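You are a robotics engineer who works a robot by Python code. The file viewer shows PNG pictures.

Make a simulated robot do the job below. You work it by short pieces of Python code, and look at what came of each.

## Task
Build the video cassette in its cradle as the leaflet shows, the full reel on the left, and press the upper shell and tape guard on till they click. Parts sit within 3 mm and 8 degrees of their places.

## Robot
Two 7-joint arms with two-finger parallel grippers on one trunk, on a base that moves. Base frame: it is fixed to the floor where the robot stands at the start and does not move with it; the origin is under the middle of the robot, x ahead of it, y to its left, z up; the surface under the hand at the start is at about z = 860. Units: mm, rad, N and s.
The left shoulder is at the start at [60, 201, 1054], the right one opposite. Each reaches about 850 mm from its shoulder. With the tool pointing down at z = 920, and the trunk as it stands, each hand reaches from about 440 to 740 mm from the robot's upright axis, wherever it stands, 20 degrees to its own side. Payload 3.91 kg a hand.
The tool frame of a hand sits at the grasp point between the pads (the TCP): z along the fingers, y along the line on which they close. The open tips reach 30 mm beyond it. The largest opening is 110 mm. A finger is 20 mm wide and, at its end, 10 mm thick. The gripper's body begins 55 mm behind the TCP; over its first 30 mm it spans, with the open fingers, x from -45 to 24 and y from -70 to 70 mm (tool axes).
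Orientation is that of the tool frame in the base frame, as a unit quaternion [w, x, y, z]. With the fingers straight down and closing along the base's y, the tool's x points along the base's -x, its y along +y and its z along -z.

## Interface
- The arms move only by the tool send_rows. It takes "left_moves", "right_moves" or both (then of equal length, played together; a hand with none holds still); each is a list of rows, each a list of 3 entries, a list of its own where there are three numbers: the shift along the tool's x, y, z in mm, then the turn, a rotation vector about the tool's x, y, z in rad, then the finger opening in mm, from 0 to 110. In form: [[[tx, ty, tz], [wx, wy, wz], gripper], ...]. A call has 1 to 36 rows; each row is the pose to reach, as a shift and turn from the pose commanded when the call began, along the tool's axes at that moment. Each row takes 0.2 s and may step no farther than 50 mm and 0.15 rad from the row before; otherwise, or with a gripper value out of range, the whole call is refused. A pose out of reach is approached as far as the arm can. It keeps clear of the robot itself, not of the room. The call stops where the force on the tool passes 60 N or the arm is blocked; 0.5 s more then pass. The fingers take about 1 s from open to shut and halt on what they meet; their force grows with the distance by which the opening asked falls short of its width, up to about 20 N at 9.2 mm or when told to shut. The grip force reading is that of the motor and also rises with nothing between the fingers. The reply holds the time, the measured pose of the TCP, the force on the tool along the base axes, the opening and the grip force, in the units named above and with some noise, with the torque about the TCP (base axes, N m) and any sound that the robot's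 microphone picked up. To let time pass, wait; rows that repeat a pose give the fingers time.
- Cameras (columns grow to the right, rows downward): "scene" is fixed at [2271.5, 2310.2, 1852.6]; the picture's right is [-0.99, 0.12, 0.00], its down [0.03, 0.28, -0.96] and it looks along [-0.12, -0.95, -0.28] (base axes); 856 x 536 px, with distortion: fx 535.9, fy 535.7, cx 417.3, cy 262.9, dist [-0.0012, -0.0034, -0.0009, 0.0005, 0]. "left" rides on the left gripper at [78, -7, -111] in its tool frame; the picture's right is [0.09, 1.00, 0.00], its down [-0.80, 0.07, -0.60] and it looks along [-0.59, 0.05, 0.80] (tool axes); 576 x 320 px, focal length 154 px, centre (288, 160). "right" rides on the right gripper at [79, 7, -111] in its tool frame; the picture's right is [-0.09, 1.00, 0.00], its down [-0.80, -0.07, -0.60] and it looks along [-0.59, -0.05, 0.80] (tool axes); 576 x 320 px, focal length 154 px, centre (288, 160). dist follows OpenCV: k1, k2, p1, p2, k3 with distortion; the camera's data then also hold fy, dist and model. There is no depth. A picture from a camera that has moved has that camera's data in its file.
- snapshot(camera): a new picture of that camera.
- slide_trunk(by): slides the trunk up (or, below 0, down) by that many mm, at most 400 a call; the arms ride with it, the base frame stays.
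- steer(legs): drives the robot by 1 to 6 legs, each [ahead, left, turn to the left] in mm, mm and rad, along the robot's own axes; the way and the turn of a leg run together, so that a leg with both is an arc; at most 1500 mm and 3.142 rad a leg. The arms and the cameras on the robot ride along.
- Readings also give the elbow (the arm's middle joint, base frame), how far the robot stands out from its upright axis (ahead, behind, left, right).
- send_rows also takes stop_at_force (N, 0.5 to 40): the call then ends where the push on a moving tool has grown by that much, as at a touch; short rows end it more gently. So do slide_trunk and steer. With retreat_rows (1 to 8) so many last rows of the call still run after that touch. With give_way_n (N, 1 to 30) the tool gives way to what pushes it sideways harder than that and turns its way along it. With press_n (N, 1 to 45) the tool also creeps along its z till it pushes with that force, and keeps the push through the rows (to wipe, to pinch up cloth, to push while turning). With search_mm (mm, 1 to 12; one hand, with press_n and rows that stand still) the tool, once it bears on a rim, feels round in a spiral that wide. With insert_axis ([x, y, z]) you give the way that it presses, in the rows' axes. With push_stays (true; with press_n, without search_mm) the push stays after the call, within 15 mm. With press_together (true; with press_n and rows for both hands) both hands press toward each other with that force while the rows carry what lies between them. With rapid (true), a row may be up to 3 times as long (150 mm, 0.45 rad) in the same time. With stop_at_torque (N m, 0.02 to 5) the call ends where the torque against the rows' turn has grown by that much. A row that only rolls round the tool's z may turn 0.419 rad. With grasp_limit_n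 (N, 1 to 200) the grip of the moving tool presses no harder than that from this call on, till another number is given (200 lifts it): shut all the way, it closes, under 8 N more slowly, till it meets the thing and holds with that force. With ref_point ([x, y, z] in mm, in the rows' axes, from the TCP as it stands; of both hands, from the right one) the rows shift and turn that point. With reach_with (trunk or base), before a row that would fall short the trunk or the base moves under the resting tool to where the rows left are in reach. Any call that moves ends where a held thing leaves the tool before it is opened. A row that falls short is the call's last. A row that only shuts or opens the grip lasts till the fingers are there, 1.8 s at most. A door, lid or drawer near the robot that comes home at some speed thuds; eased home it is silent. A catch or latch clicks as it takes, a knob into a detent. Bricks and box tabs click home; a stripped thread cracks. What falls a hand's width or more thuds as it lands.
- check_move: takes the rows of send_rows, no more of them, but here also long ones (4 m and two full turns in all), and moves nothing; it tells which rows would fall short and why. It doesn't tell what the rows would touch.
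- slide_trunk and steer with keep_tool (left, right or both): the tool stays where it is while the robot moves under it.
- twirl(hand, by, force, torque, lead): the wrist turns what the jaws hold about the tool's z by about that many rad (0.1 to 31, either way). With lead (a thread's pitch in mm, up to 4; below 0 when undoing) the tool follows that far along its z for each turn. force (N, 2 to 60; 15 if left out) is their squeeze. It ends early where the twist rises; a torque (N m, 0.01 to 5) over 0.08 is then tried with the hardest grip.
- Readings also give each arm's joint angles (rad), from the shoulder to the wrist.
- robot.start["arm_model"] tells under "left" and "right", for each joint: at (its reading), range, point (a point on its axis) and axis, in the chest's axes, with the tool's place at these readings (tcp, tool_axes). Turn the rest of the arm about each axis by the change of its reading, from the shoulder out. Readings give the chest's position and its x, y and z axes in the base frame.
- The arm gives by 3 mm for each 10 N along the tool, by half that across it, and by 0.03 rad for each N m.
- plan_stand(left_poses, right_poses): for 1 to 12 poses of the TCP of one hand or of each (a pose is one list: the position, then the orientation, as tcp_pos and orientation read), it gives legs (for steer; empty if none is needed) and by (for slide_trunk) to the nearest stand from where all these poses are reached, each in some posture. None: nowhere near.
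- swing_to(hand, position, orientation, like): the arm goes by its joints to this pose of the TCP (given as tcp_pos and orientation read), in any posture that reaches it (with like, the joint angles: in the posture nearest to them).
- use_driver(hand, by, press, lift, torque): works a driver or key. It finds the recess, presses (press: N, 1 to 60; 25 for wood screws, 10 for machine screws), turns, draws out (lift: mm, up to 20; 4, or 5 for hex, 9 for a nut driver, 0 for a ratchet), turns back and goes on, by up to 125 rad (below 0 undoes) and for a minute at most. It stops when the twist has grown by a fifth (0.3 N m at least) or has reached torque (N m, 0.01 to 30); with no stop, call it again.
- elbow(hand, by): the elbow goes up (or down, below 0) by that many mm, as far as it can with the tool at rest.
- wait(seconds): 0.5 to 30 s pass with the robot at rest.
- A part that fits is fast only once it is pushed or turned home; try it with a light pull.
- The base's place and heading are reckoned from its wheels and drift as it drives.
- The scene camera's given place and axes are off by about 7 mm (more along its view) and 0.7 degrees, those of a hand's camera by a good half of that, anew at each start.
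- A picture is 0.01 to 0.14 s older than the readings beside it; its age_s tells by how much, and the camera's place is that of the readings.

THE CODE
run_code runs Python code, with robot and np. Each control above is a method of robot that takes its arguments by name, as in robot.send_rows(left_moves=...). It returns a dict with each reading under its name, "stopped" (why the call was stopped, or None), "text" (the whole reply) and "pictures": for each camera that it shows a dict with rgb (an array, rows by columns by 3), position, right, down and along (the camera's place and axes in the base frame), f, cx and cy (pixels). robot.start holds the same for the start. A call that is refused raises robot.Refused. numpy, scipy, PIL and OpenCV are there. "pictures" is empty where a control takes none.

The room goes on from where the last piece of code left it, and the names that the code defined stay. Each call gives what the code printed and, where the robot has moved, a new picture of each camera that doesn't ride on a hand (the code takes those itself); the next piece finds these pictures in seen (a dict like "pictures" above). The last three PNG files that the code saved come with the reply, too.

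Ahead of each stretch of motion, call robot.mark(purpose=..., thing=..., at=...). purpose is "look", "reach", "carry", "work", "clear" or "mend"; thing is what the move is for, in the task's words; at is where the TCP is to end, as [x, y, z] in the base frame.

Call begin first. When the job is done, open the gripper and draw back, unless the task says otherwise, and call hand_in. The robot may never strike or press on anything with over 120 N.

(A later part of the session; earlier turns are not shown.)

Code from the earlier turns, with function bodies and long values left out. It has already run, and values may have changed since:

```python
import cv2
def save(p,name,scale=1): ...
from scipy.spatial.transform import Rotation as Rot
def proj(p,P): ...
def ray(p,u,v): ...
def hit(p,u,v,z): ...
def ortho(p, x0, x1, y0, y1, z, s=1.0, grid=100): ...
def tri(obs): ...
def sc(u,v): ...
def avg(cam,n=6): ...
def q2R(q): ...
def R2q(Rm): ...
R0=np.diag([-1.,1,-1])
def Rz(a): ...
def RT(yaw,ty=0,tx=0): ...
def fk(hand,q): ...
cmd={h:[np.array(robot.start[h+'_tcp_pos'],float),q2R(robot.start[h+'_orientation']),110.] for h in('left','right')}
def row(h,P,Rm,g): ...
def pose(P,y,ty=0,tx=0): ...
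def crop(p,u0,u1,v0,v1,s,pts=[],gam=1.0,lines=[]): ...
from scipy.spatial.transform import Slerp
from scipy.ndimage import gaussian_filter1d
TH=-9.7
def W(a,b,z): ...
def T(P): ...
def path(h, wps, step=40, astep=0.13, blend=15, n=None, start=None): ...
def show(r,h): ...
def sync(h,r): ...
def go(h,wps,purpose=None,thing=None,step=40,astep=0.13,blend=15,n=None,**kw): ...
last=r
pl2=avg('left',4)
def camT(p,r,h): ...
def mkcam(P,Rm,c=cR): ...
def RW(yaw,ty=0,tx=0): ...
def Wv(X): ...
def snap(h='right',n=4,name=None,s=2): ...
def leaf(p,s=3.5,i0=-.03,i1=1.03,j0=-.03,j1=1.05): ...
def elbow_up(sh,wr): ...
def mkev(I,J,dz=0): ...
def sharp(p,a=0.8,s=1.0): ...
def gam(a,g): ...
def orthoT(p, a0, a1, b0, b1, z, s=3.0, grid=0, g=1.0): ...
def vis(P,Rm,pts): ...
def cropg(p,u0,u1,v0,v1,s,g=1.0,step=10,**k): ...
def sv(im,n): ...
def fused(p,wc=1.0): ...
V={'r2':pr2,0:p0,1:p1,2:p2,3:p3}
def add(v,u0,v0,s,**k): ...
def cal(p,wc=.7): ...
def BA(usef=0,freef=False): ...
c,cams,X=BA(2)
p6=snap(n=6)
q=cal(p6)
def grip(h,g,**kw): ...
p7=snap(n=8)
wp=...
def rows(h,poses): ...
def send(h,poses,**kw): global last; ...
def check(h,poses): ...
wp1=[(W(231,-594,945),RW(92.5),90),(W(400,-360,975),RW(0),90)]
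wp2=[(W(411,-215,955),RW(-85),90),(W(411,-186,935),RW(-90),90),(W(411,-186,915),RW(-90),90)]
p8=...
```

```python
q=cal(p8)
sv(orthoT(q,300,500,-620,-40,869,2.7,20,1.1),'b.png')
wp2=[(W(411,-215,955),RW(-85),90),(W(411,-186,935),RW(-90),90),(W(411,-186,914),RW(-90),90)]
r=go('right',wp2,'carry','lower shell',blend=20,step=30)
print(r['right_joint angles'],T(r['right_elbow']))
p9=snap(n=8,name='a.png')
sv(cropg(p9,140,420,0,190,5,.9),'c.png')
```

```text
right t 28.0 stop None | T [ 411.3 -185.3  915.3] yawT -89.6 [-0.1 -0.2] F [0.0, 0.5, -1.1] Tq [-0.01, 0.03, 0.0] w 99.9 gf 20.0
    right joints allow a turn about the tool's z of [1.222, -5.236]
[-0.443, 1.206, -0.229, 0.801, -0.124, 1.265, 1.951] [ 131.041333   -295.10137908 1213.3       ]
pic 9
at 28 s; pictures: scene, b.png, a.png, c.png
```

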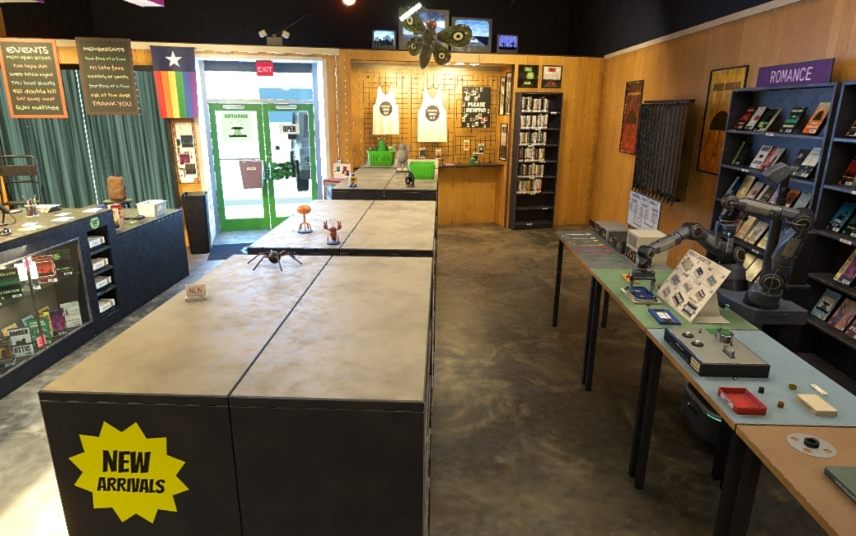

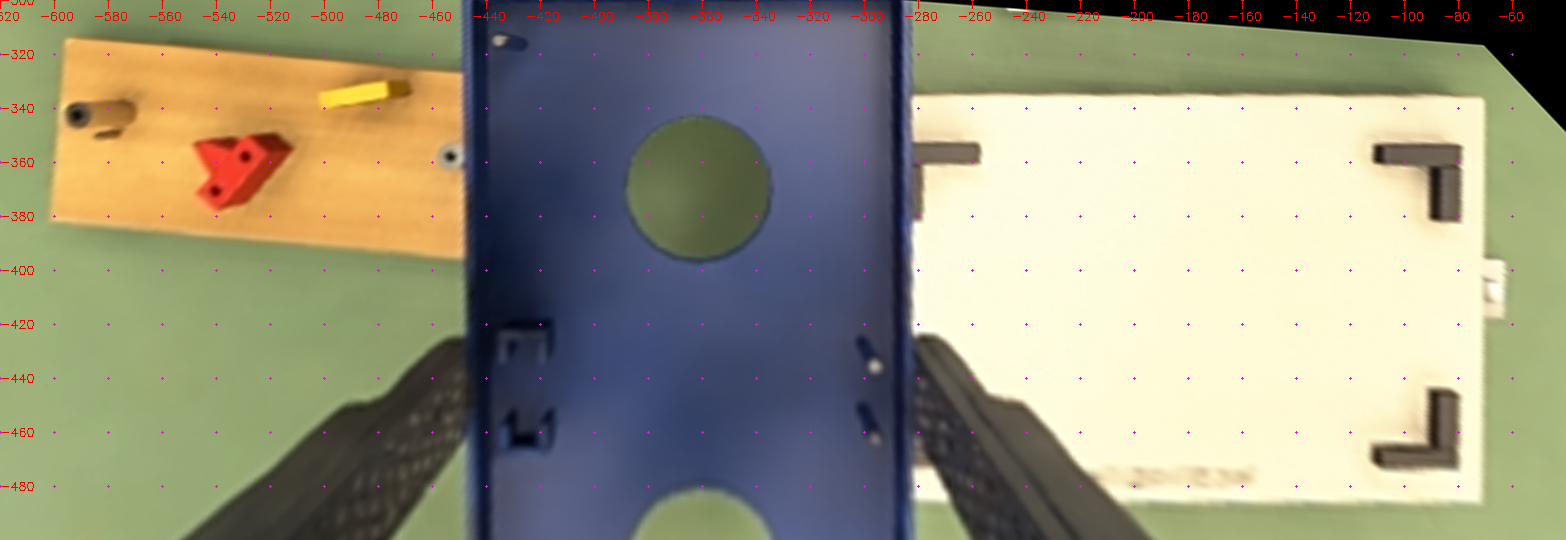

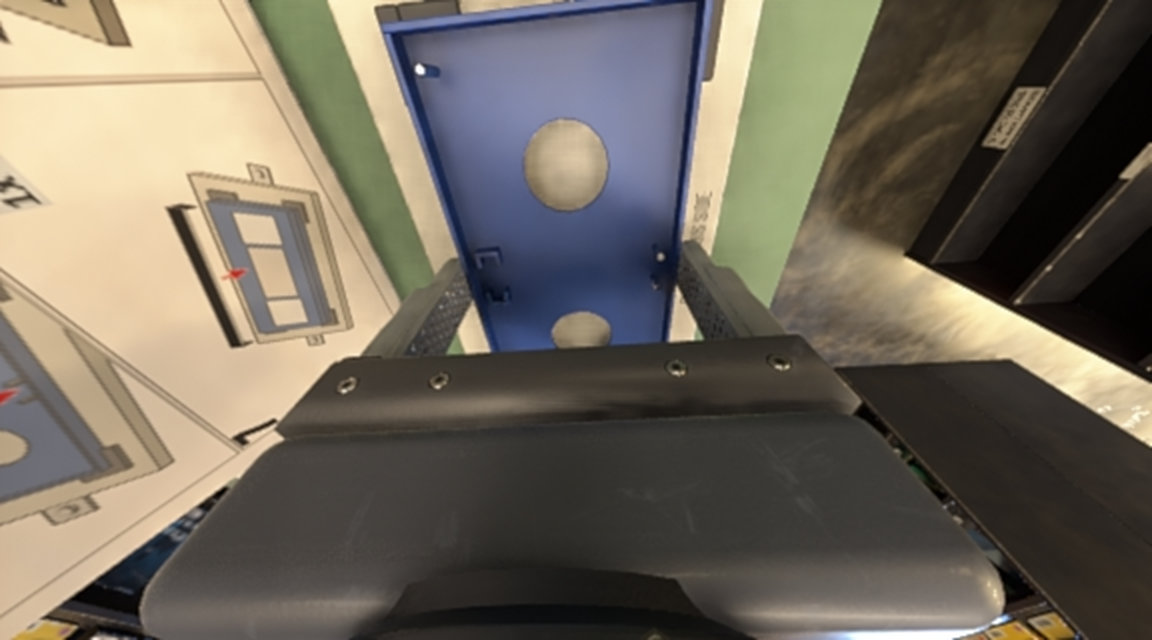

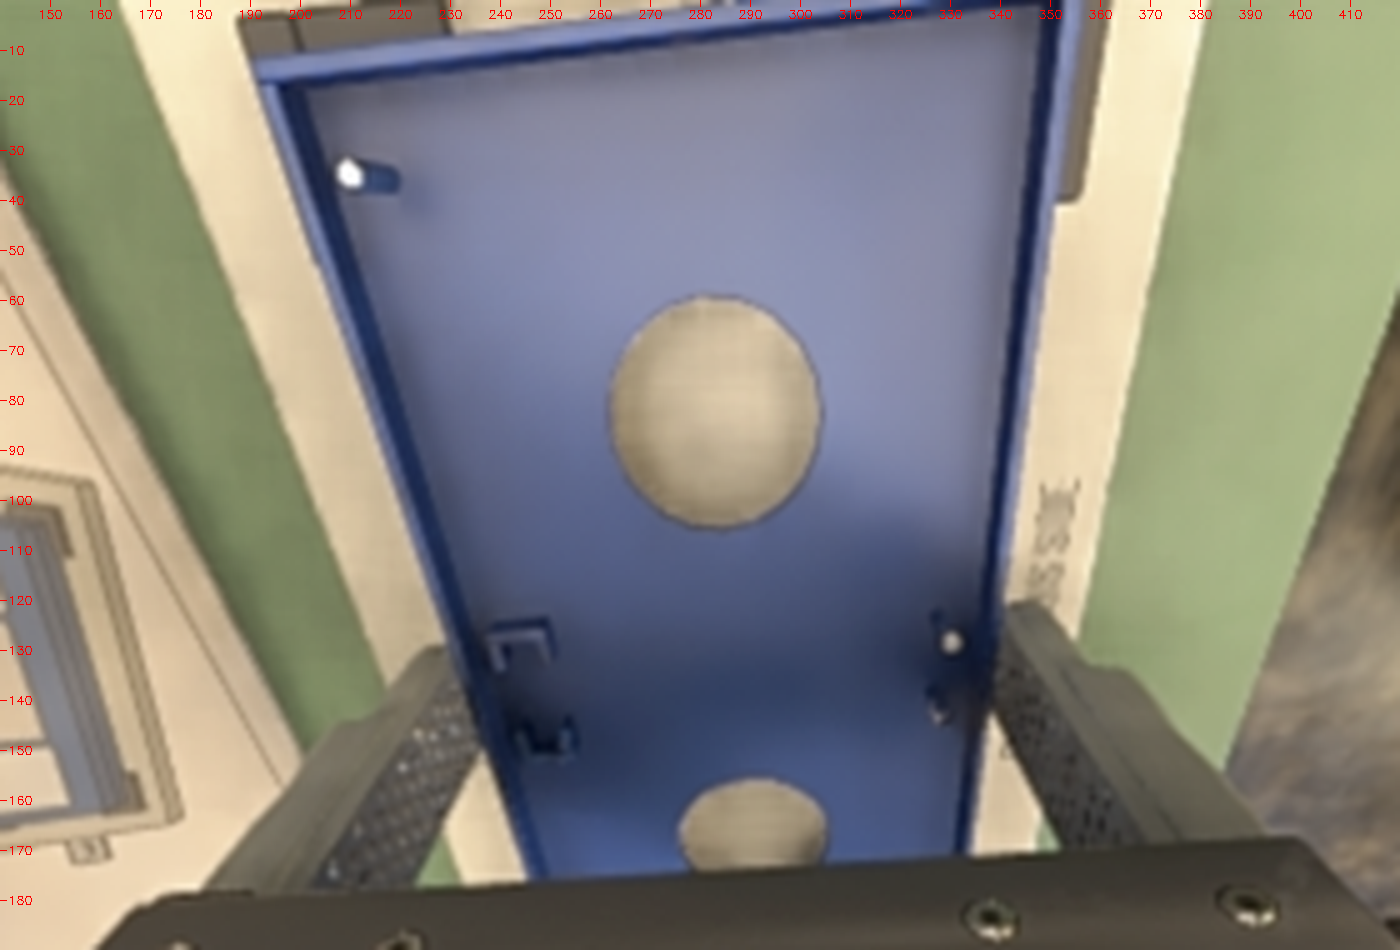

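```python
from scipy.ndimage import map_coordinates
def samp(p,PT):
    uv=proj(p,Wv(PT))-.5
    return np.stack([map_coordinates(p['rgb'][...,k].astype(float),[uv[...,1],uv[...,0]],order=3,mode='nearest') for k in range(3)],-1)
def edge(p,axis,c0,lo,hi,z,w=3,ch=None,sign=0):
    t=np.arange(c0-w,c0+w,.05);s=np.linspace(lo,hi,40)
    A,B=np.meshgrid(t,s,indexing='ij')
    PT=np.stack([A,B,A*0+z] if axis=='a' else [B,A,A*0+z],-1)
    pr_=samp(p,PT).mean(1)
    g=np.gradient(gaussian_filter1d(pr_,5,axis=0),axis=0)
    if ch is None: m=np.linalg.norm(g,axis=1)
    else:
        m=g@np.array(ch,float);m=m*sign if sign else abs(m)
    return round(float(t[np.argmax(m)]),2)
q=cal(p9);print(T(q['P']),Rot.from_matrix(q['Rf']@R0.T).as_euler('zyx',degrees=True)-[TH,0,0])
zs=869.4+23
for lo,hi in((-120,-100),(-150,-125),(-170,-150),(-228,-205)):
    e=[edge(q,'a',360.5,lo,hi,zs,2.5,(-1,0,1)),edge(q,'a',461.5,lo,hi,zs,2.5,(-1,0,1))];print('shell',lo,hi,e,np.mean(e),e[1]-e[0])
print('shell end',edge(q,'b',-94.5,362,378,zs,2.5,(-1,0,1)),edge(q,'b',-94.5,385,410,zs,2.5,(-1,0,1)))
for lo,hi in((-110,-95),(-140,-110),(-175,-145),(-255,-245)):
    e=[edge(q,'a',335,lo,hi,869),edge(q,'a',486,lo,hi,869)];print('plate',lo,hi,e,np.mean(e),e[1]-e[0])
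for zb in (873,875):
  print('zb',zb)
  print('p9 br',edge(q,'a',352,-92,-86,zb,2),edge(q,'a',470.5,-108,-95,zb,2),edge(q,'b',-84.5,354,370,zb,2),edge(q,'b',-113,467,469,zb,3))
  for nm,qq in(('p1',dict(V[1],**cams[1])),('p8',cal(p8))):
    print(nm,'a',edge(qq,'a',352,-108,-90,zb),edge(qq,'a',359.5,-108,-98,zb),edge(qq,'a',462.5,-108,-98,zb),edge(qq,'a',470.5,-108,-90,zb),'| b',edge(qq,'b',-84.5,354,370,zb),edge(qq,'b',-84.5,445,468,zb),'plate',edge(qq,'b',-71,340,365,869),edge(qq,'b',-71,440,480,869),edge(qq,'a',335,-150,-80,869),edge(qq,'a',335,-280,-220,869),edge(qq,'a',486,-150,-80,869))
  qq=dict(V[1],**cams[1]);print('p1 left',edge(qq,'b',-287,445,468,zb),edge(qq,'b',-279.5,443,460,zb),edge(qq,'b',-258.5,463,469,zb),edge(qq,'a',352,-285,-262,zb),edge(qq,'a',470.5,-285,-262,zb))
sv(np.hstack([orthoT(q,320,500,-240,-70,874,4.5,20,1),orthoT(q,320,500,-240,-70,zs,4.5,20,1)]),'a.png')
sv(leaf(p9,9,0,.4,.55,1.0),'b.png')
```

```text
[ 411.33830576 -185.52250441  914.78950804] [-8.97500181e+01 -1.17616208e-02 -1.76154659e-01]
shell -120 -100 [360.1, 461.4] 410.75 101.29999999999995
shell -150 -125 [360.6, 461.35] 410.975 100.75
shell -170 -150 [360.8, 461.5] 411.15 100.69999999999999
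shell -228 -205 [361.95, 461.8] 411.875 99.85000000000002
shell end -94.55 -94.5
plate -110 -95 [333.8, 486.1] 409.95000000000005 152.3
plate -140 -110 [333.85, 486.0] 409.925 152.14999999999998
plate -175 -145 [333.75, 485.85] 409.8 152.10000000000002
plate -255 -245 [333.55, 485.6] 409.57500000000005 152.05
zb 873
p9 br 350.95 471.4 -85.9 -115.55
p1 a 352.85 360.1 462.7 470.8 | b -84.8 -85.05 plate -70.5 -70.65 335.0 334.6 485.9
p8 a 352.75 360.9 461.95 471.1 | b -83.75 -84.65 plate -70.15 -70.8 335.4 335.1 486.05
p1 left -287.75 -279.75 -259.3 351.75 470.4
zb 875
p9 br 351.9 470.7 -86.1 -115.6
p1 a 353.05 360.25 462.1 470.15 | b -86.5 -86.7 plate -70.5 -70.65 335.0 334.6 485.9
p8 a 352.55 360.75 460.85 469.7 | b -86.3 -86.95 plate -70.15 -70.8 335.4 335.1 486.05
p1 left -288.0 -280.05 -259.7 351.95 469.75
at 28 s; pictures: a.png, b.png
```

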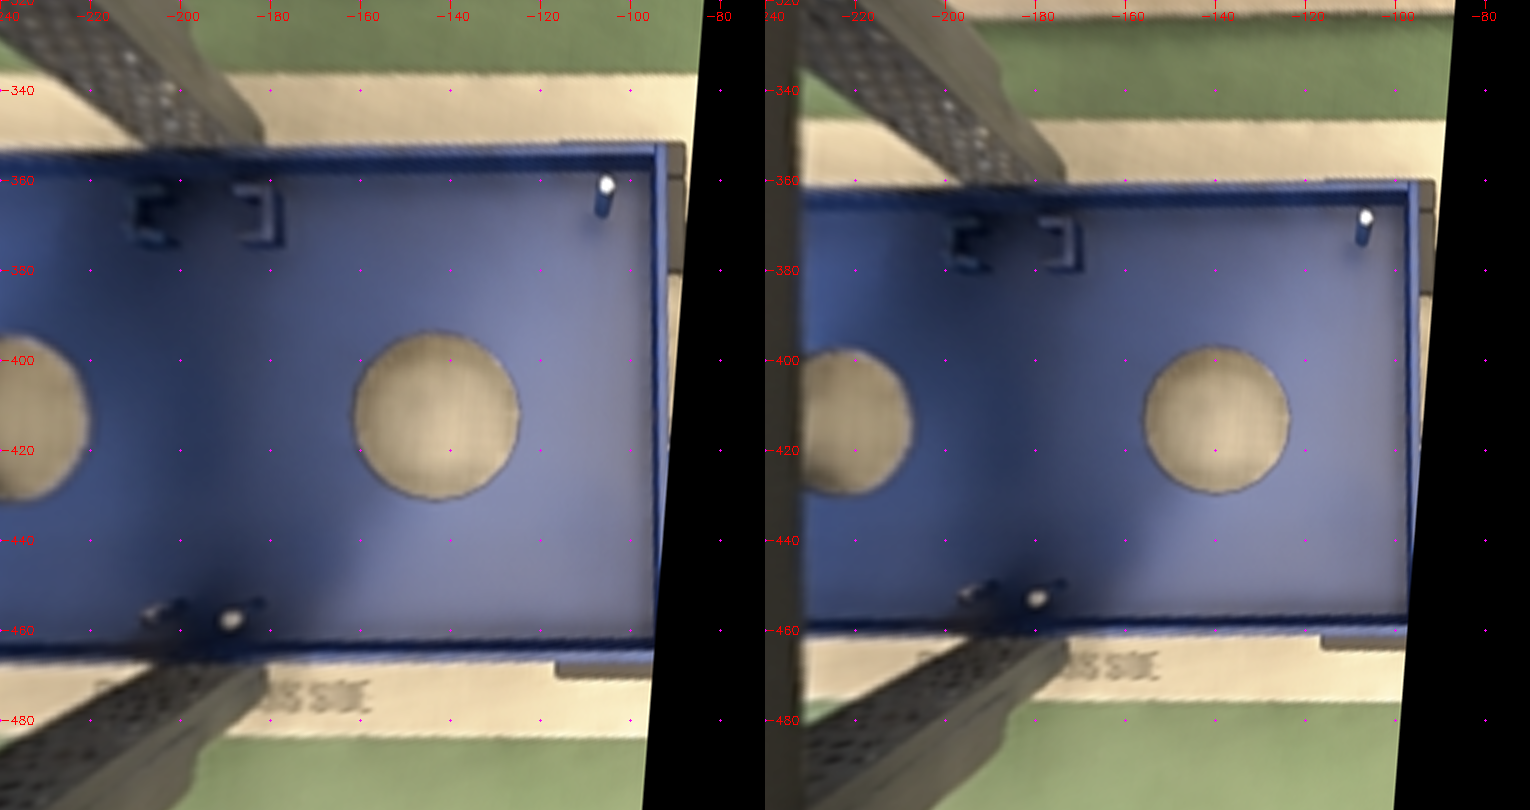

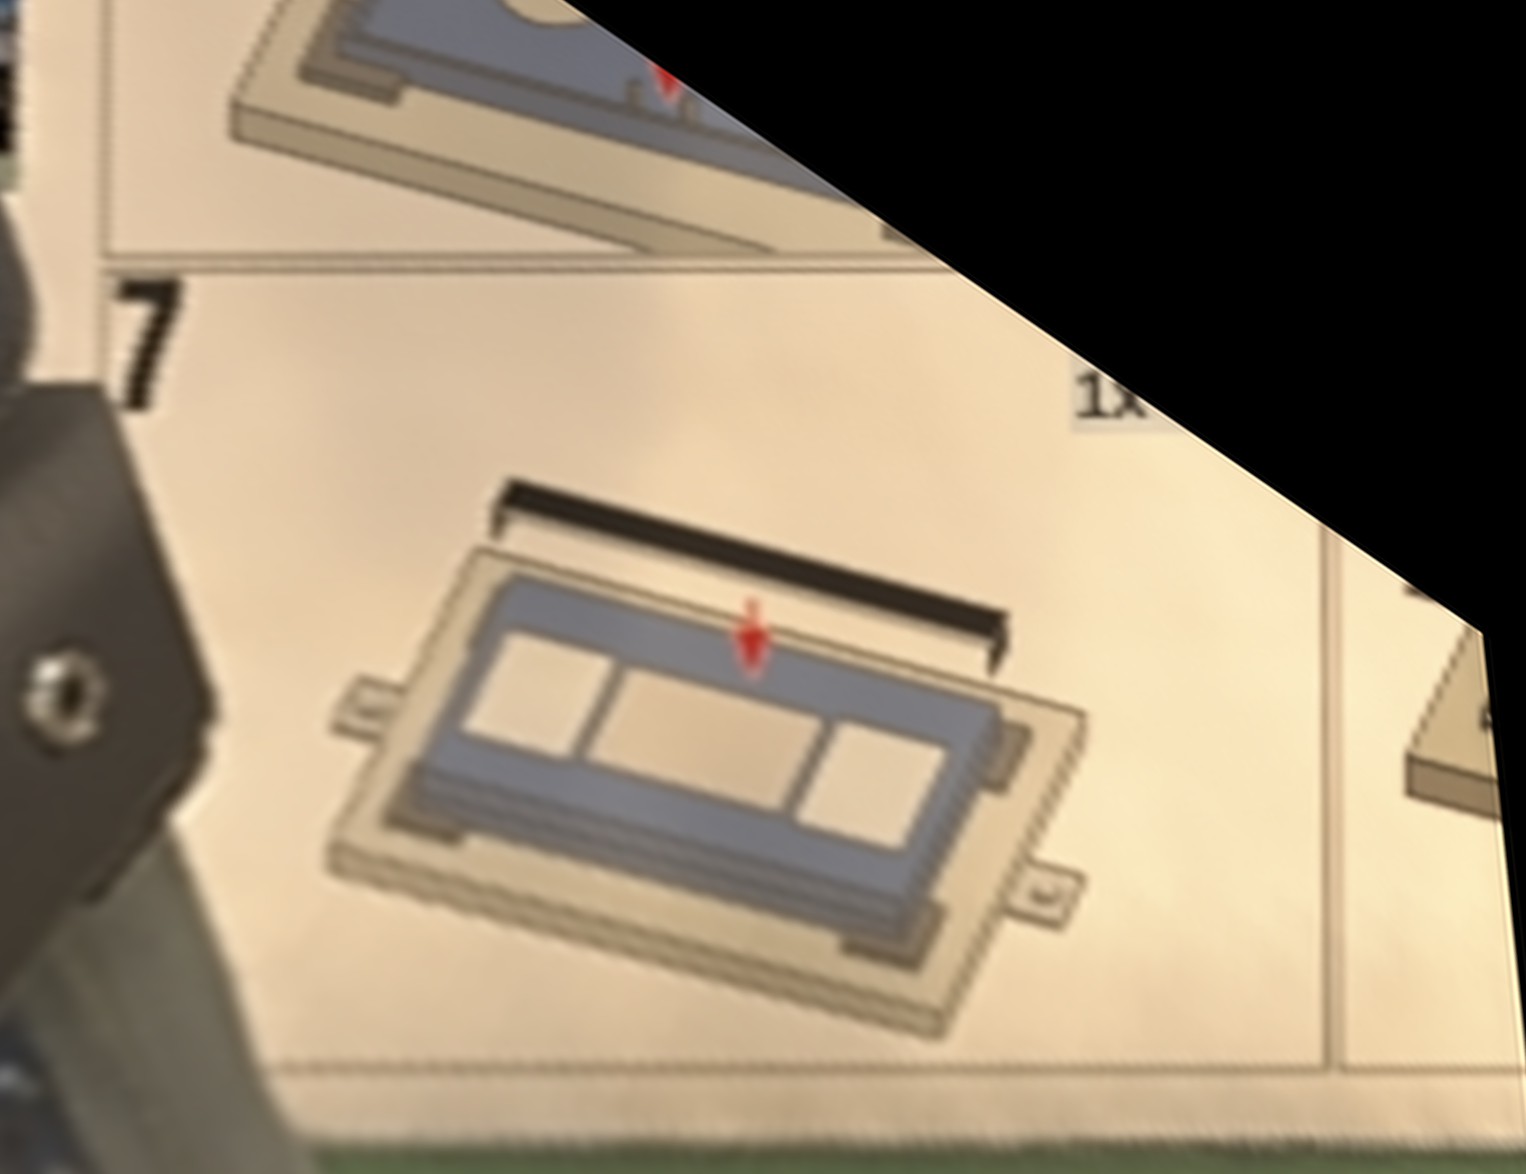

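```python
r=go('right',[(W(410.8,-187.1,910),RW(-90.4),90),(W(410.8,-187.1,901.5),None,90)],'carry','lower shell',blend=0,step=3,stop_at_force=6)
print(r['right_joint angles'],T(r['right_elbow']))
p10=snap(n=8);q=cal(p10)
sv(cropg(p10,140,420,0,190,5,.9),'c.png')
```

```text
right t 29.9 stop stopped in row 6 (right hand): the force on the tool changed by as much as was asked; the commanded pose now lies on the row's line, as far along as the tool got | T [ 410.4 -187.1  904.9] yawT -90.4 [ 0.  -0.2] F [-0.7, 0.6, -0.5] Tq [-0.02, -0.01, -0.01] w 99.9 gf 20.0
    right joints allow a turn about the tool's z of [1.222, -5.236]
    stopped in row 6 (right hand) the force on the tool changed by as much as was asked; the commanded pose now lies on the row's line, as far along as the tool got
[-0.44, 1.215, -0.232, 0.812, -0.122, 1.246, 1.958] [ 137.66068593 -297.62212635 1209.4       ]
pic 10
at 30 s; pictures: scene, c.png
```

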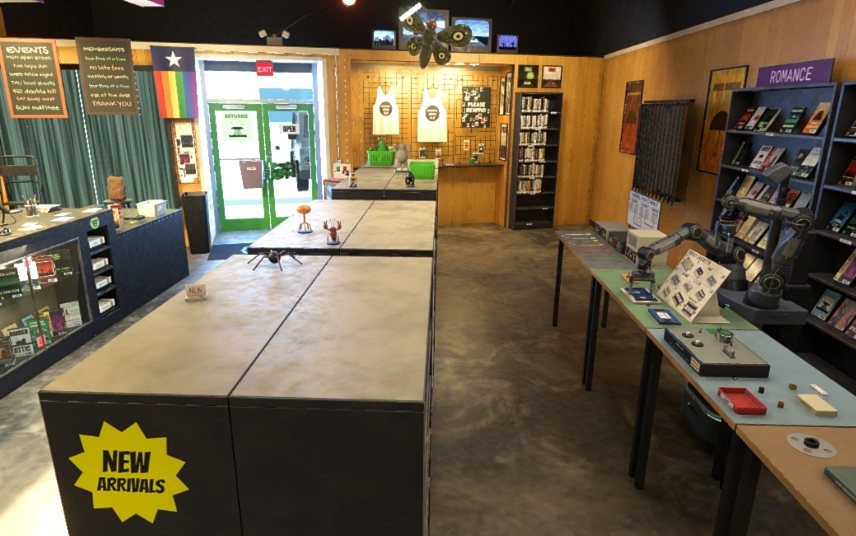

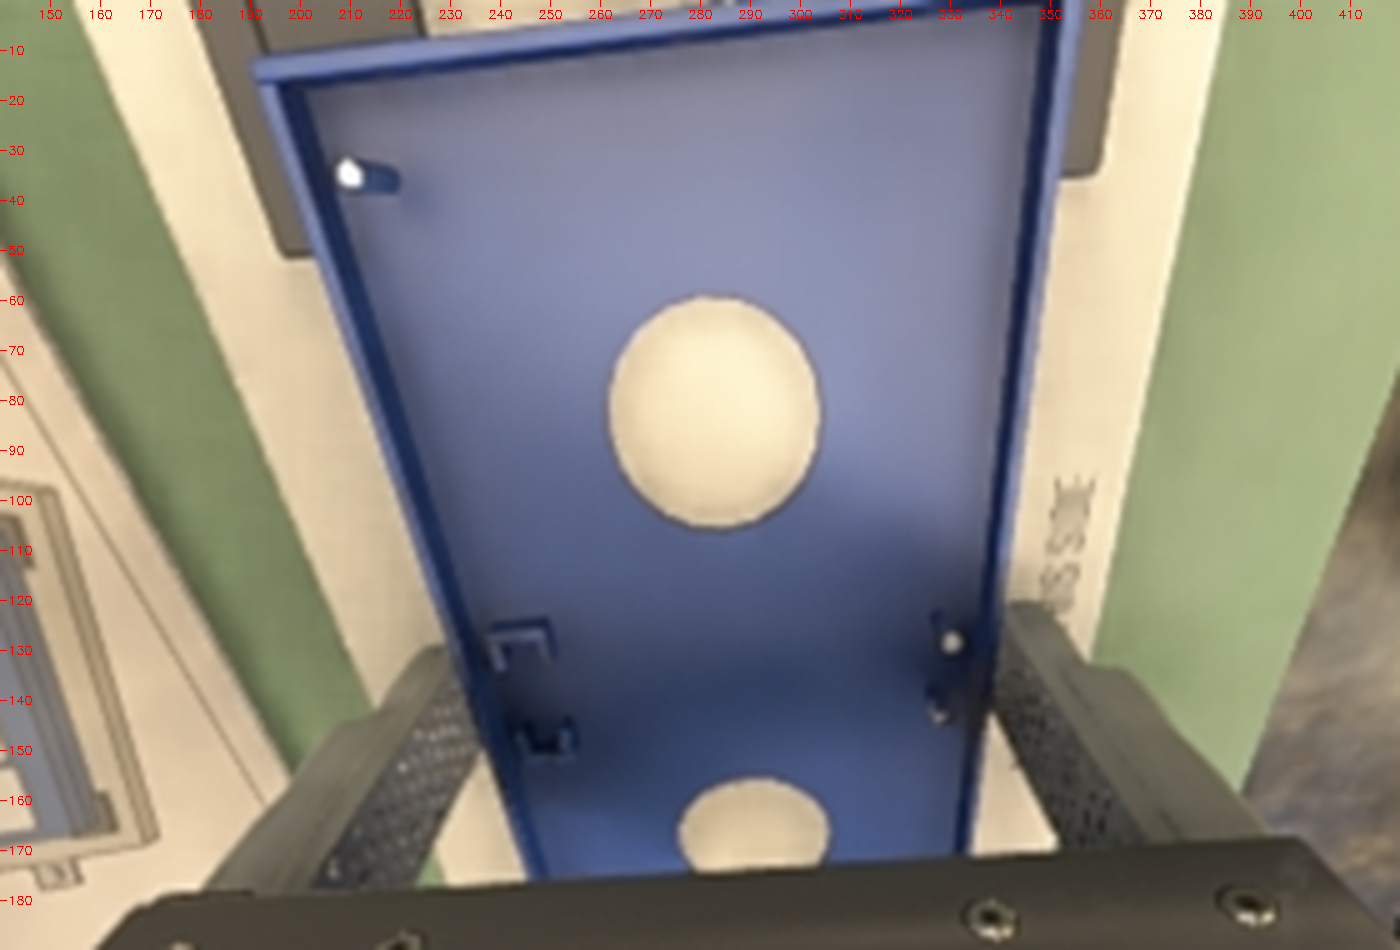

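```python
print(T(q['P']))
zs=869.4+q['P'][2]-891.5
for lo,hi in((-112,-100),(-150,-125),(-170,-150),(-228,-205)):
    e=[edge(q,'a',360.5,lo,hi,zs,2.5,(-1,0,1)),edge(q,'a',461.5,lo,hi,zs,2.5,(-1,0,1))];print('shell',zs,lo,hi,e,np.mean(e),e[1]-e[0])
for lo,hi in((-140,-110),(-175,-145)):
    e=[edge(q,'a',335,lo,hi,870),edge(q,'a',486,lo,hi,870)];print('plate',lo,hi,e,np.mean(e),e[1]-e[0])
for zb in (873,875,877):
    e=[edge(q,'a',352,-112,-96,zb,3),edge(q,'a',470.5,-112,-98,zb,3)];print(zb,e,np.mean(e),e[1]-e[0],edge(q,'b',-115,354,356,zb,3),edge(q,'b',-115,465,469,zb,3))
print(edge(q,'b',-95.5,362,378,zs,2.5,(-1,0,1)))
q5=dict(V[5],**cams[5]);d=ray(q5,45+965/8,35+147/8);o=q5['position'];t=(X['Tnm'][:2]-o[:2])@d[:2]/(d[:2]@d[:2]);print('table z',o[2]+t*d[2])
q2=dict(V[2],**cams[2]);d=ray(q2,205+324/7,1124/7);o=q2['position'];t=(X['Cnm'][:2]-o[:2])@d[:2]/(d[:2]@d[:2]);print('table z',o[2]+t*d[2])
pl3=avg('left',6);save(pl3,'a.png',2.5)
```

```text
[ 410.72516231 -187.55401681  905.25556095]
shell 883.1555609458533 -112 -100 [360.2, 461.55] 410.875 101.35000000000002
shell 883.1555609458533 -150 -125 [360.55, 461.15] 410.85 100.59999999999997
shell 883.1555609458533 -170 -150 [360.55, 461.05] 410.8 100.5
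shell 883.1555609458533 -228 -205 [361.05, 460.8] 410.925 99.75
plate -140 -110 [334.25, 484.3] 409.275 150.05
plate -175 -145 [334.2, 484.15] 409.17499999999995 149.95
873 [350.55, 470.2] 410.375 119.64999999999998 -116.25 -116.55
875 [351.55, 469.5] 410.525 117.94999999999999 -116.25 -116.55
877 [352.55, 468.75] 410.65 116.19999999999999 -116.25 -116.55
-96.15
table z 858.8147361226627
table z 859.7138108193815
at 30 s; pictures: a.png
```

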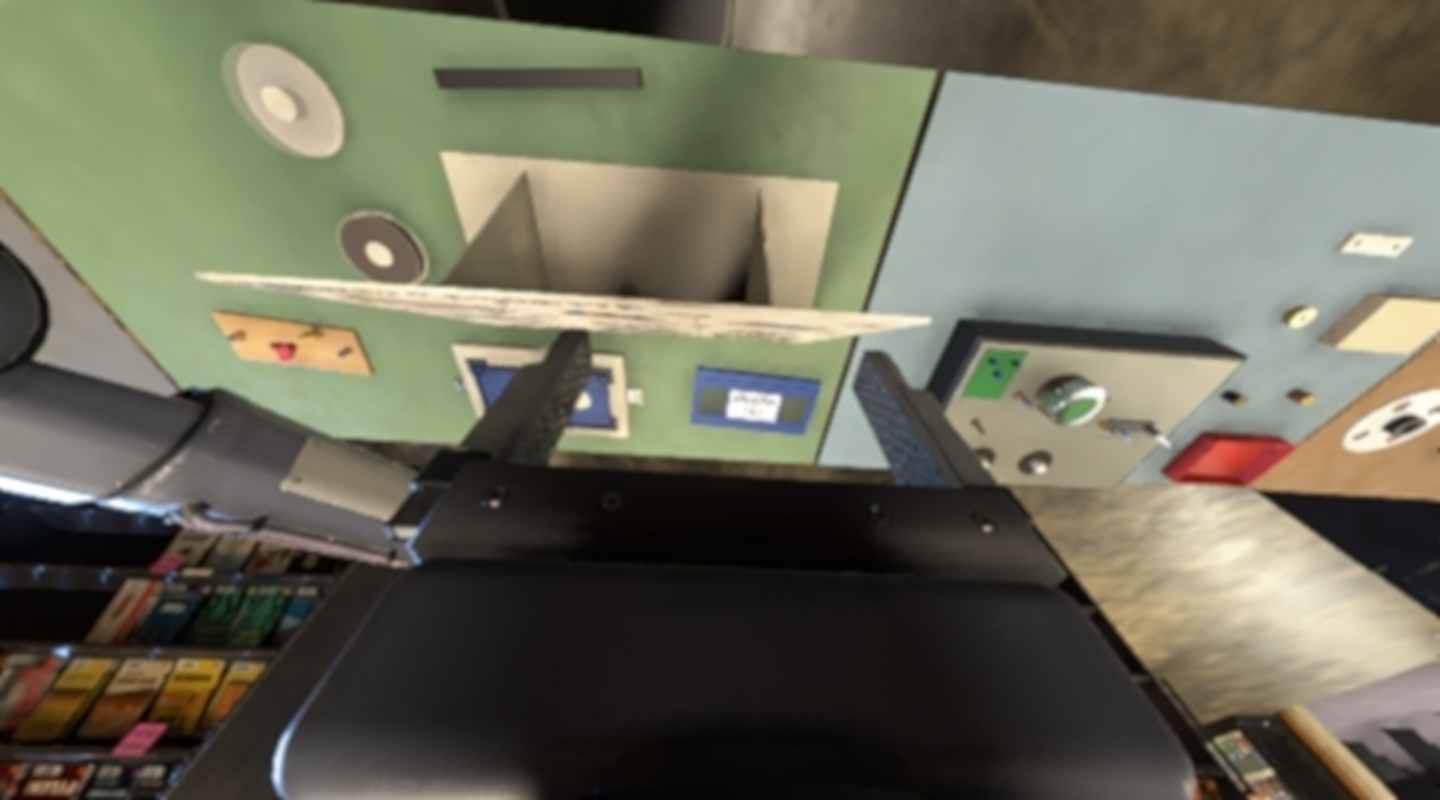

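```python
cmd['right']=[W(410.8,-187.1,904.7),RW(-90.4),90.]
def send(h,poses,**kw):
    global last
    for i in range(0,len(poses),36):
        ch_=poses[i:i+36];st=cmd[h]
        r=robot.send_rows(**{h+'_moves':rows(h,ch_)},**kw);last=r
        cmd[h]=[ch_[-1][0].copy(),ch_[-1][1].copy(),ch_[-1][2]]
        if r['stopped'] and "on the row's line" in r['stopped']:
            P=np.array(r[h+'_tcp_pos']);best=None;al=[st]+list(ch_)
            for A,B in zip(al[:-1],al[1:]):
                d=B[0]-A[0];t=np.clip((P-A[0])@d/max(d@d,1e-9),0,1);e=np.linalg.norm(A[0]+t*d-P)
                if best is None or e<best[0]: best=(e,A[0]+t*d,Slerp([0,1],Rot.from_matrix([A[1],B[1]]))(t).as_matrix(),B[2])
            cmd[h]=list(best[1:]);break
        if r['stopped'] or 'press_n' in kw or 'give_way_n' in kw:
            sync(h,r)
            if r['stopped']: break
    show(r,h);return r
robot.mark(purpose='clear',thing='lower shell',at=W(405,-195,975).tolist())
r=grip('right',110)
p11=snap(n=8)
r=go('right',[(W(410.8,-187.1,930),None,110),(W(405,-195,975),RW(-85),110)],step=30)
p12=snap(n=8,name='b.png');q=cal(p12)
sv(orthoT(q,320,500,-330,-50,883,5,20,1),'a.png')
sv(np.clip(128+3*(p11['rgb'].astype(int)-p10['rgb']),0,255).astype(np.uint8).repeat(2,0).repeat(2,1),'c.png')
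```

```text
right t 30.7 stop None | T [ 411.9 -186.7  906.6] yawT -90.4 [ 0.1 -0.2] F [-0.4, 0.1, 0.2] Tq [0.0, 0.02, -0.02] w 110.3 gf 0.0
    left_mean force [-0.07, -0.12, -0.08]
    right_mean force [0.11, 0.14, 0.12]
    right joints allow a turn about the tool's z of [1.222, -5.236]
pic 11
right t 32.0 stop None | T [ 405.1 -194.1  976.8] yawT -85.1 [-0.   0.2] F [0.2, 0.5, 0.3] Tq [-0.02, 0.0, 0.02] w 110.3 gf 0.0
    right joints allow a turn about the tool's z of [1.222, -5.061]
pic 12
at 32 s; pictures: scene, b.png, a.png, c.png
```

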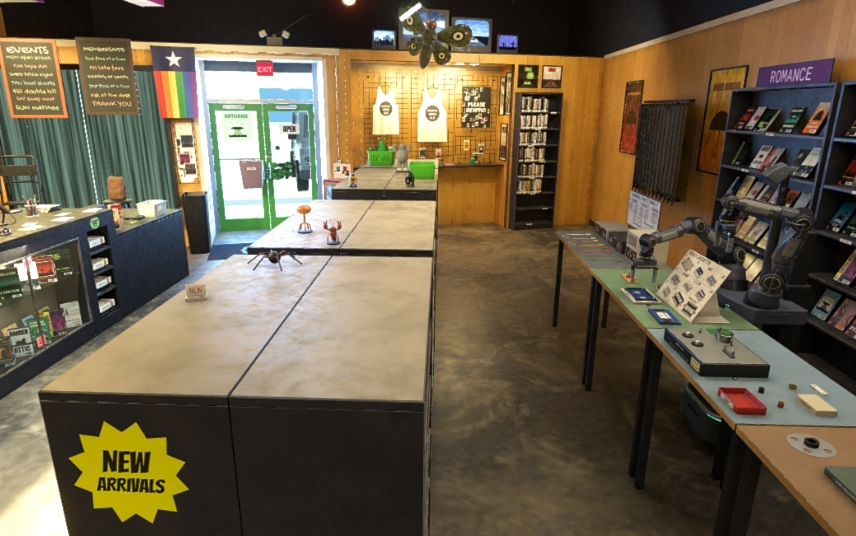

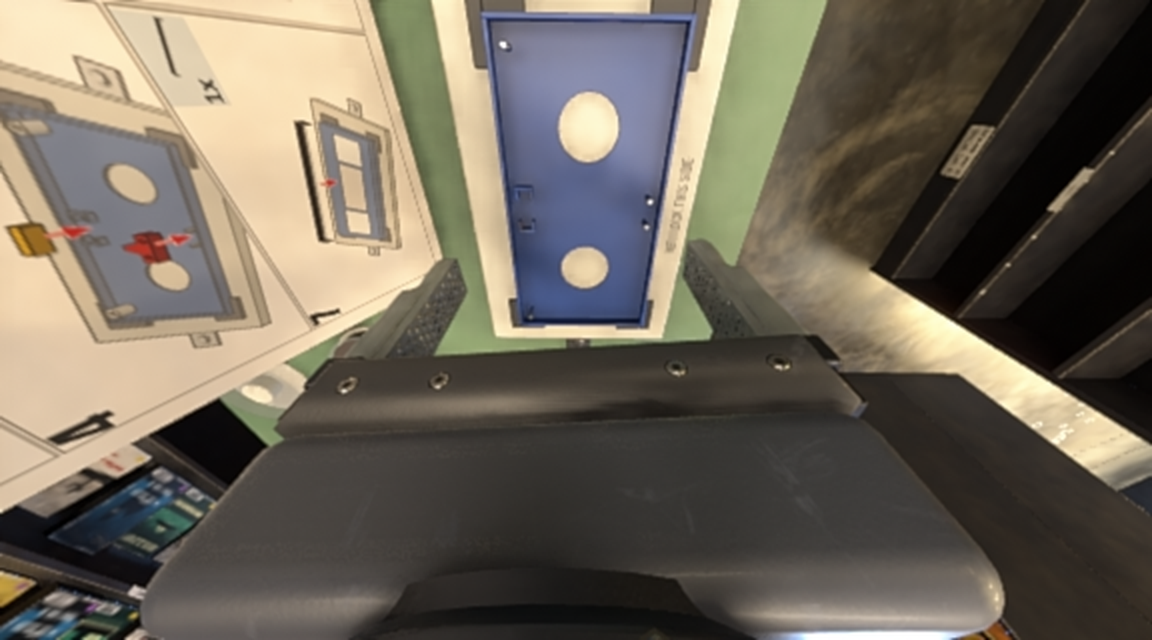

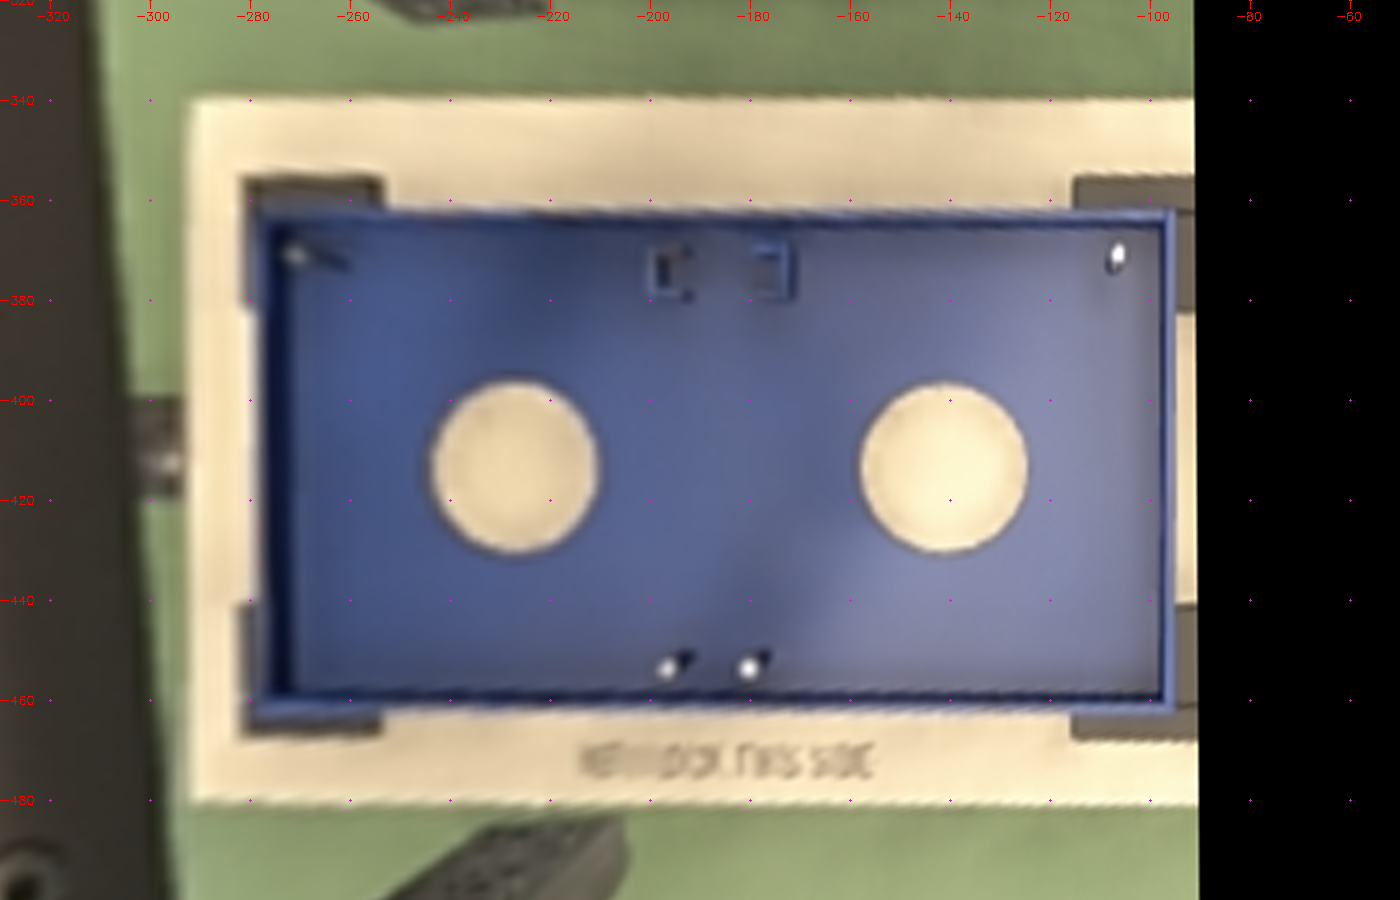

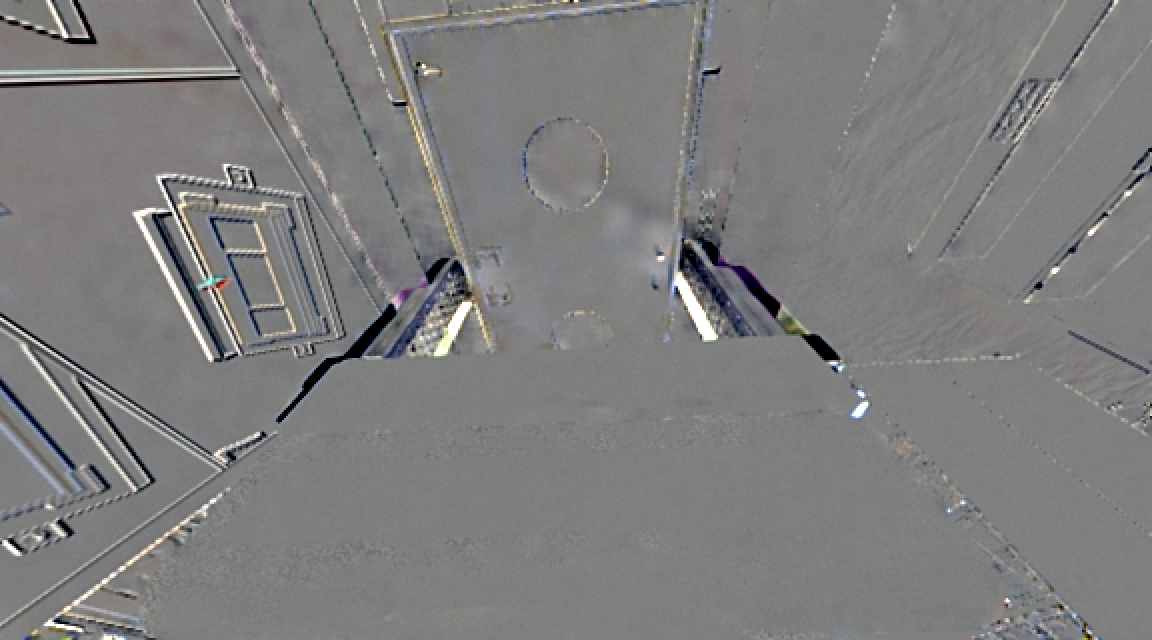

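```python
pl4=avg('left',6)
def shift(pa,pb,u0,u1,v0,v1):
    a=cv2.cvtColor(pa['rgb'],cv2.COLOR_RGB2GRAY).astype(np.float32);b=cv2.cvtColor(pb['rgb'],cv2.COLOR_RGB2GRAY).astype(np.float32)
    M=np.float32([[1,0,u0],[0,1,v0]])
    try: cc,M=cv2.findTransformECC(a[v0:v1,u0:u1].copy(),b,M,cv2.MOTION_TRANSLATION,(3,100,1e-6),None,3)
    except Exception as e: return None
    return (M[:,2]-[u0,v0]).round(2),round(cc,3)
for nm,b in [('easelTL',(70,100,100,116)),('easelTR',(355,385,120,135)),('foot',(170,200,55,75)),('guard',(165,265,20,42)),('upper',(272,335,142,178))]:
    print(nm,shift(pl2,pl3,*b),shift(pl2,pl4,*b))
for nm,b in [('leaf',(80,170,80,175)),('brL',(185,201,42,58)),('brR',(353,368,25,42)),('hole',(255,310,50,112)),('shelf',(480,530,35,80)),('text',(348,360,92,118))]:
    print(nm,shift(p10,p11,*b))
sv(leaf(cal(p12),10,0,.36,.38,.8),'b.png')
sv(cropg(p12,225,365,0,180,7,.9),'c.png')
```

```text
easelTL (array([-0.97, -0.51]), 0.932) (array([-1.05, -0.42]), 0.922)
easelTR (array([-0.44, -0.08]), 0.999) (array([-0.45, -0.13]), 0.998)
foot (array([-0.14, -0.25]), 0.977) (array([-0.04, -0.18]), 0.982)
guard (array([-1.3 , -0.13]), 0.98) (array([-0.95, -0.07]), 0.986)
upper (array([-0.41,  0.04]), 0.997) (array([-0.37,  0.01]), 0.997)
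leaf (array([0.94, 0.45]), 0.996)
brL (array([0.51, 0.97]), 0.999)
brR (array([-0.17,  1.26]), 0.999)
hole (array([0.13, 0.11]), 0.999)
shelf (array([0.39, 0.13]), 0.997)
text (array([0.1 , 0.49]), 0.967)
at 32 s; pictures: b.png, c.png
```

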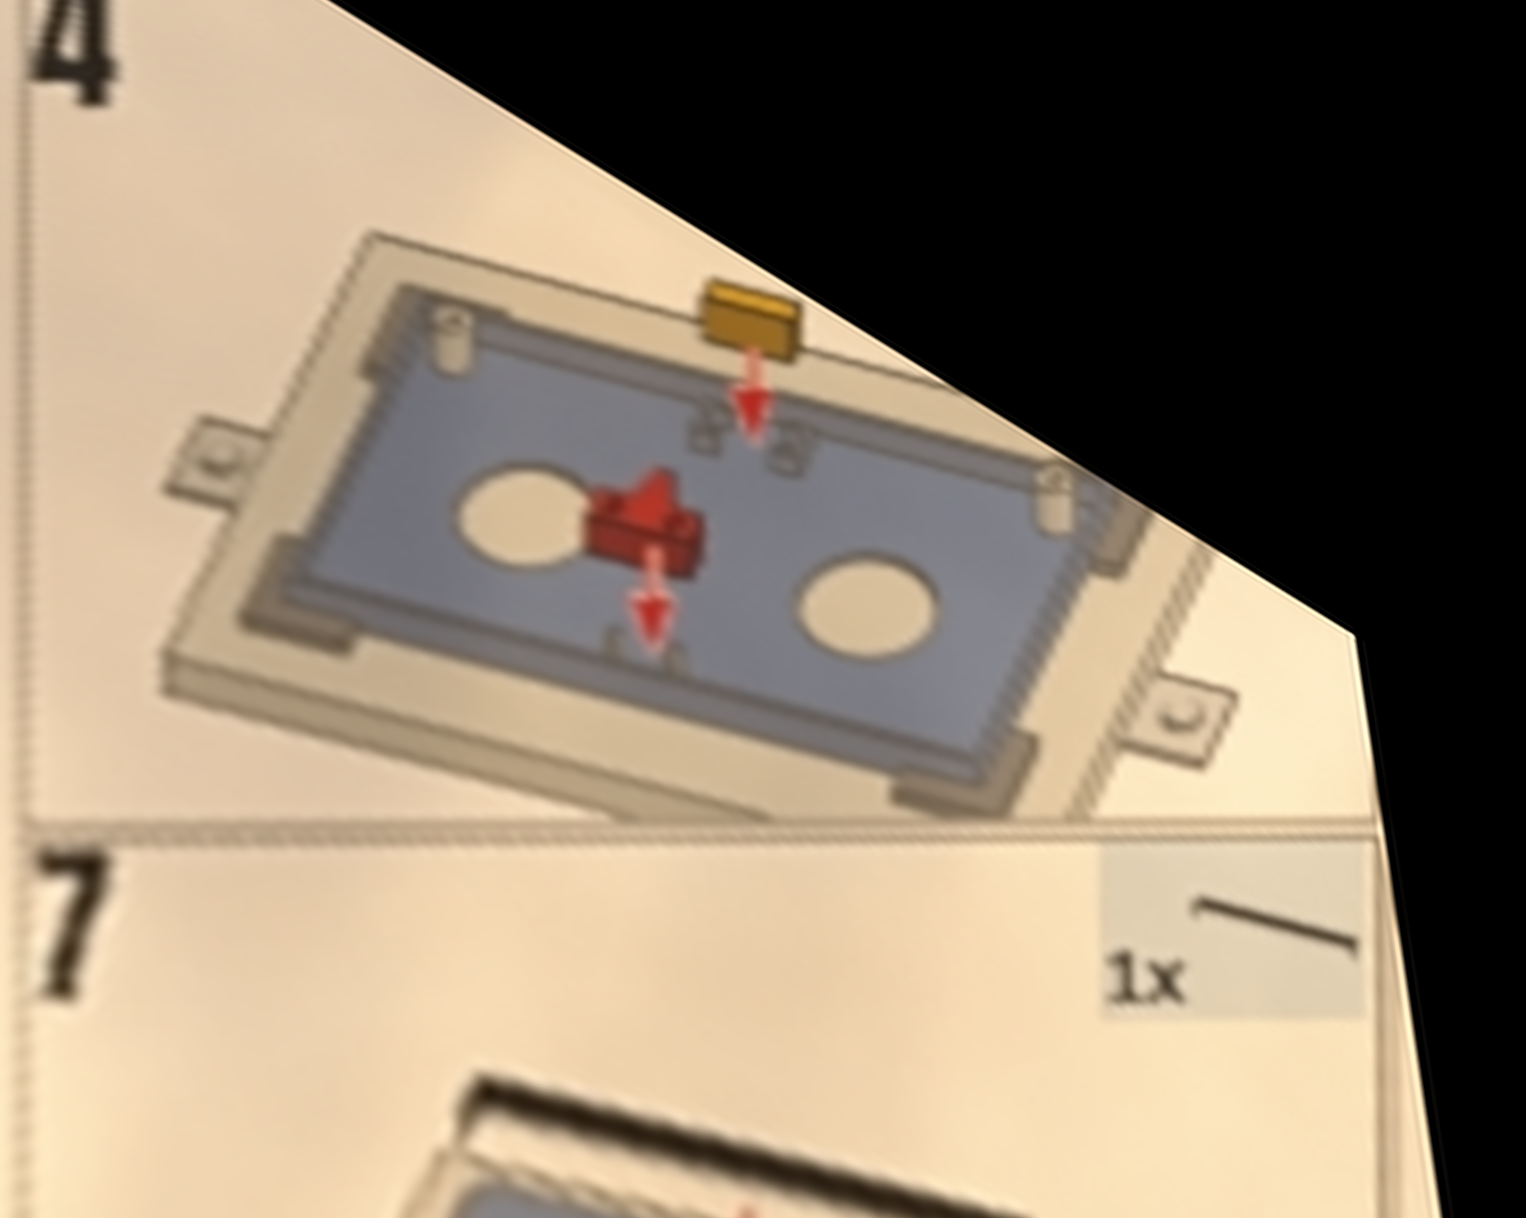

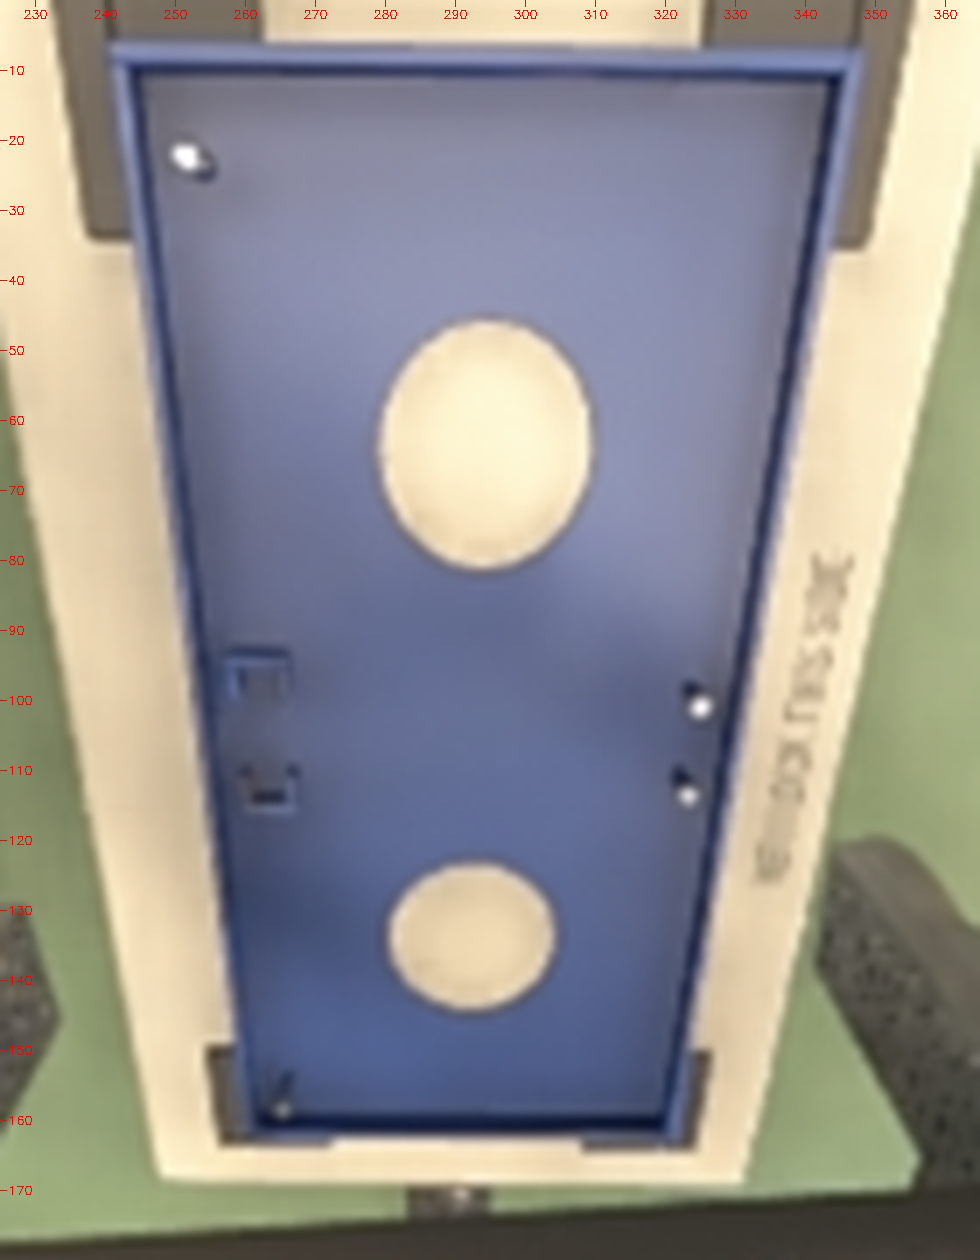

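```python
r=go('right',[(W(365,-400,965),RW(-90),40),(W(355.9,-446.3,930),RW(-90),26)],'reach','guide roller',blend=30)
print(r['right_joint angles'],T(r['right_elbow']))
p13=snap(n=8,name='b.png');q=cal(p13)
sv(cropg(p13,200,380,60,200,8,.9),'a.png')
sv(orthoT(q,300,410,-520,-400,881.3,8,10,1),'c.png')
```

```text
right t 34.7 stop None | T [ 356.9 -445.1  931. ] yawT -90.0 [ 0. -0.] F [0.3, 0.9, -0.1] Tq [-0.01, 0.01, -0.01] w 25.8 gf 0.1
    right joints allow a turn about the tool's z of [2.094, -5.061]
[-0.126, 0.78, -0.309, 1.297, -0.154, 1.058, 1.545] [  80.01298875 -438.14412822 1288.9       ]
pic 13
at 35 s; pictures: scene, b.png, a.png, c.png
```

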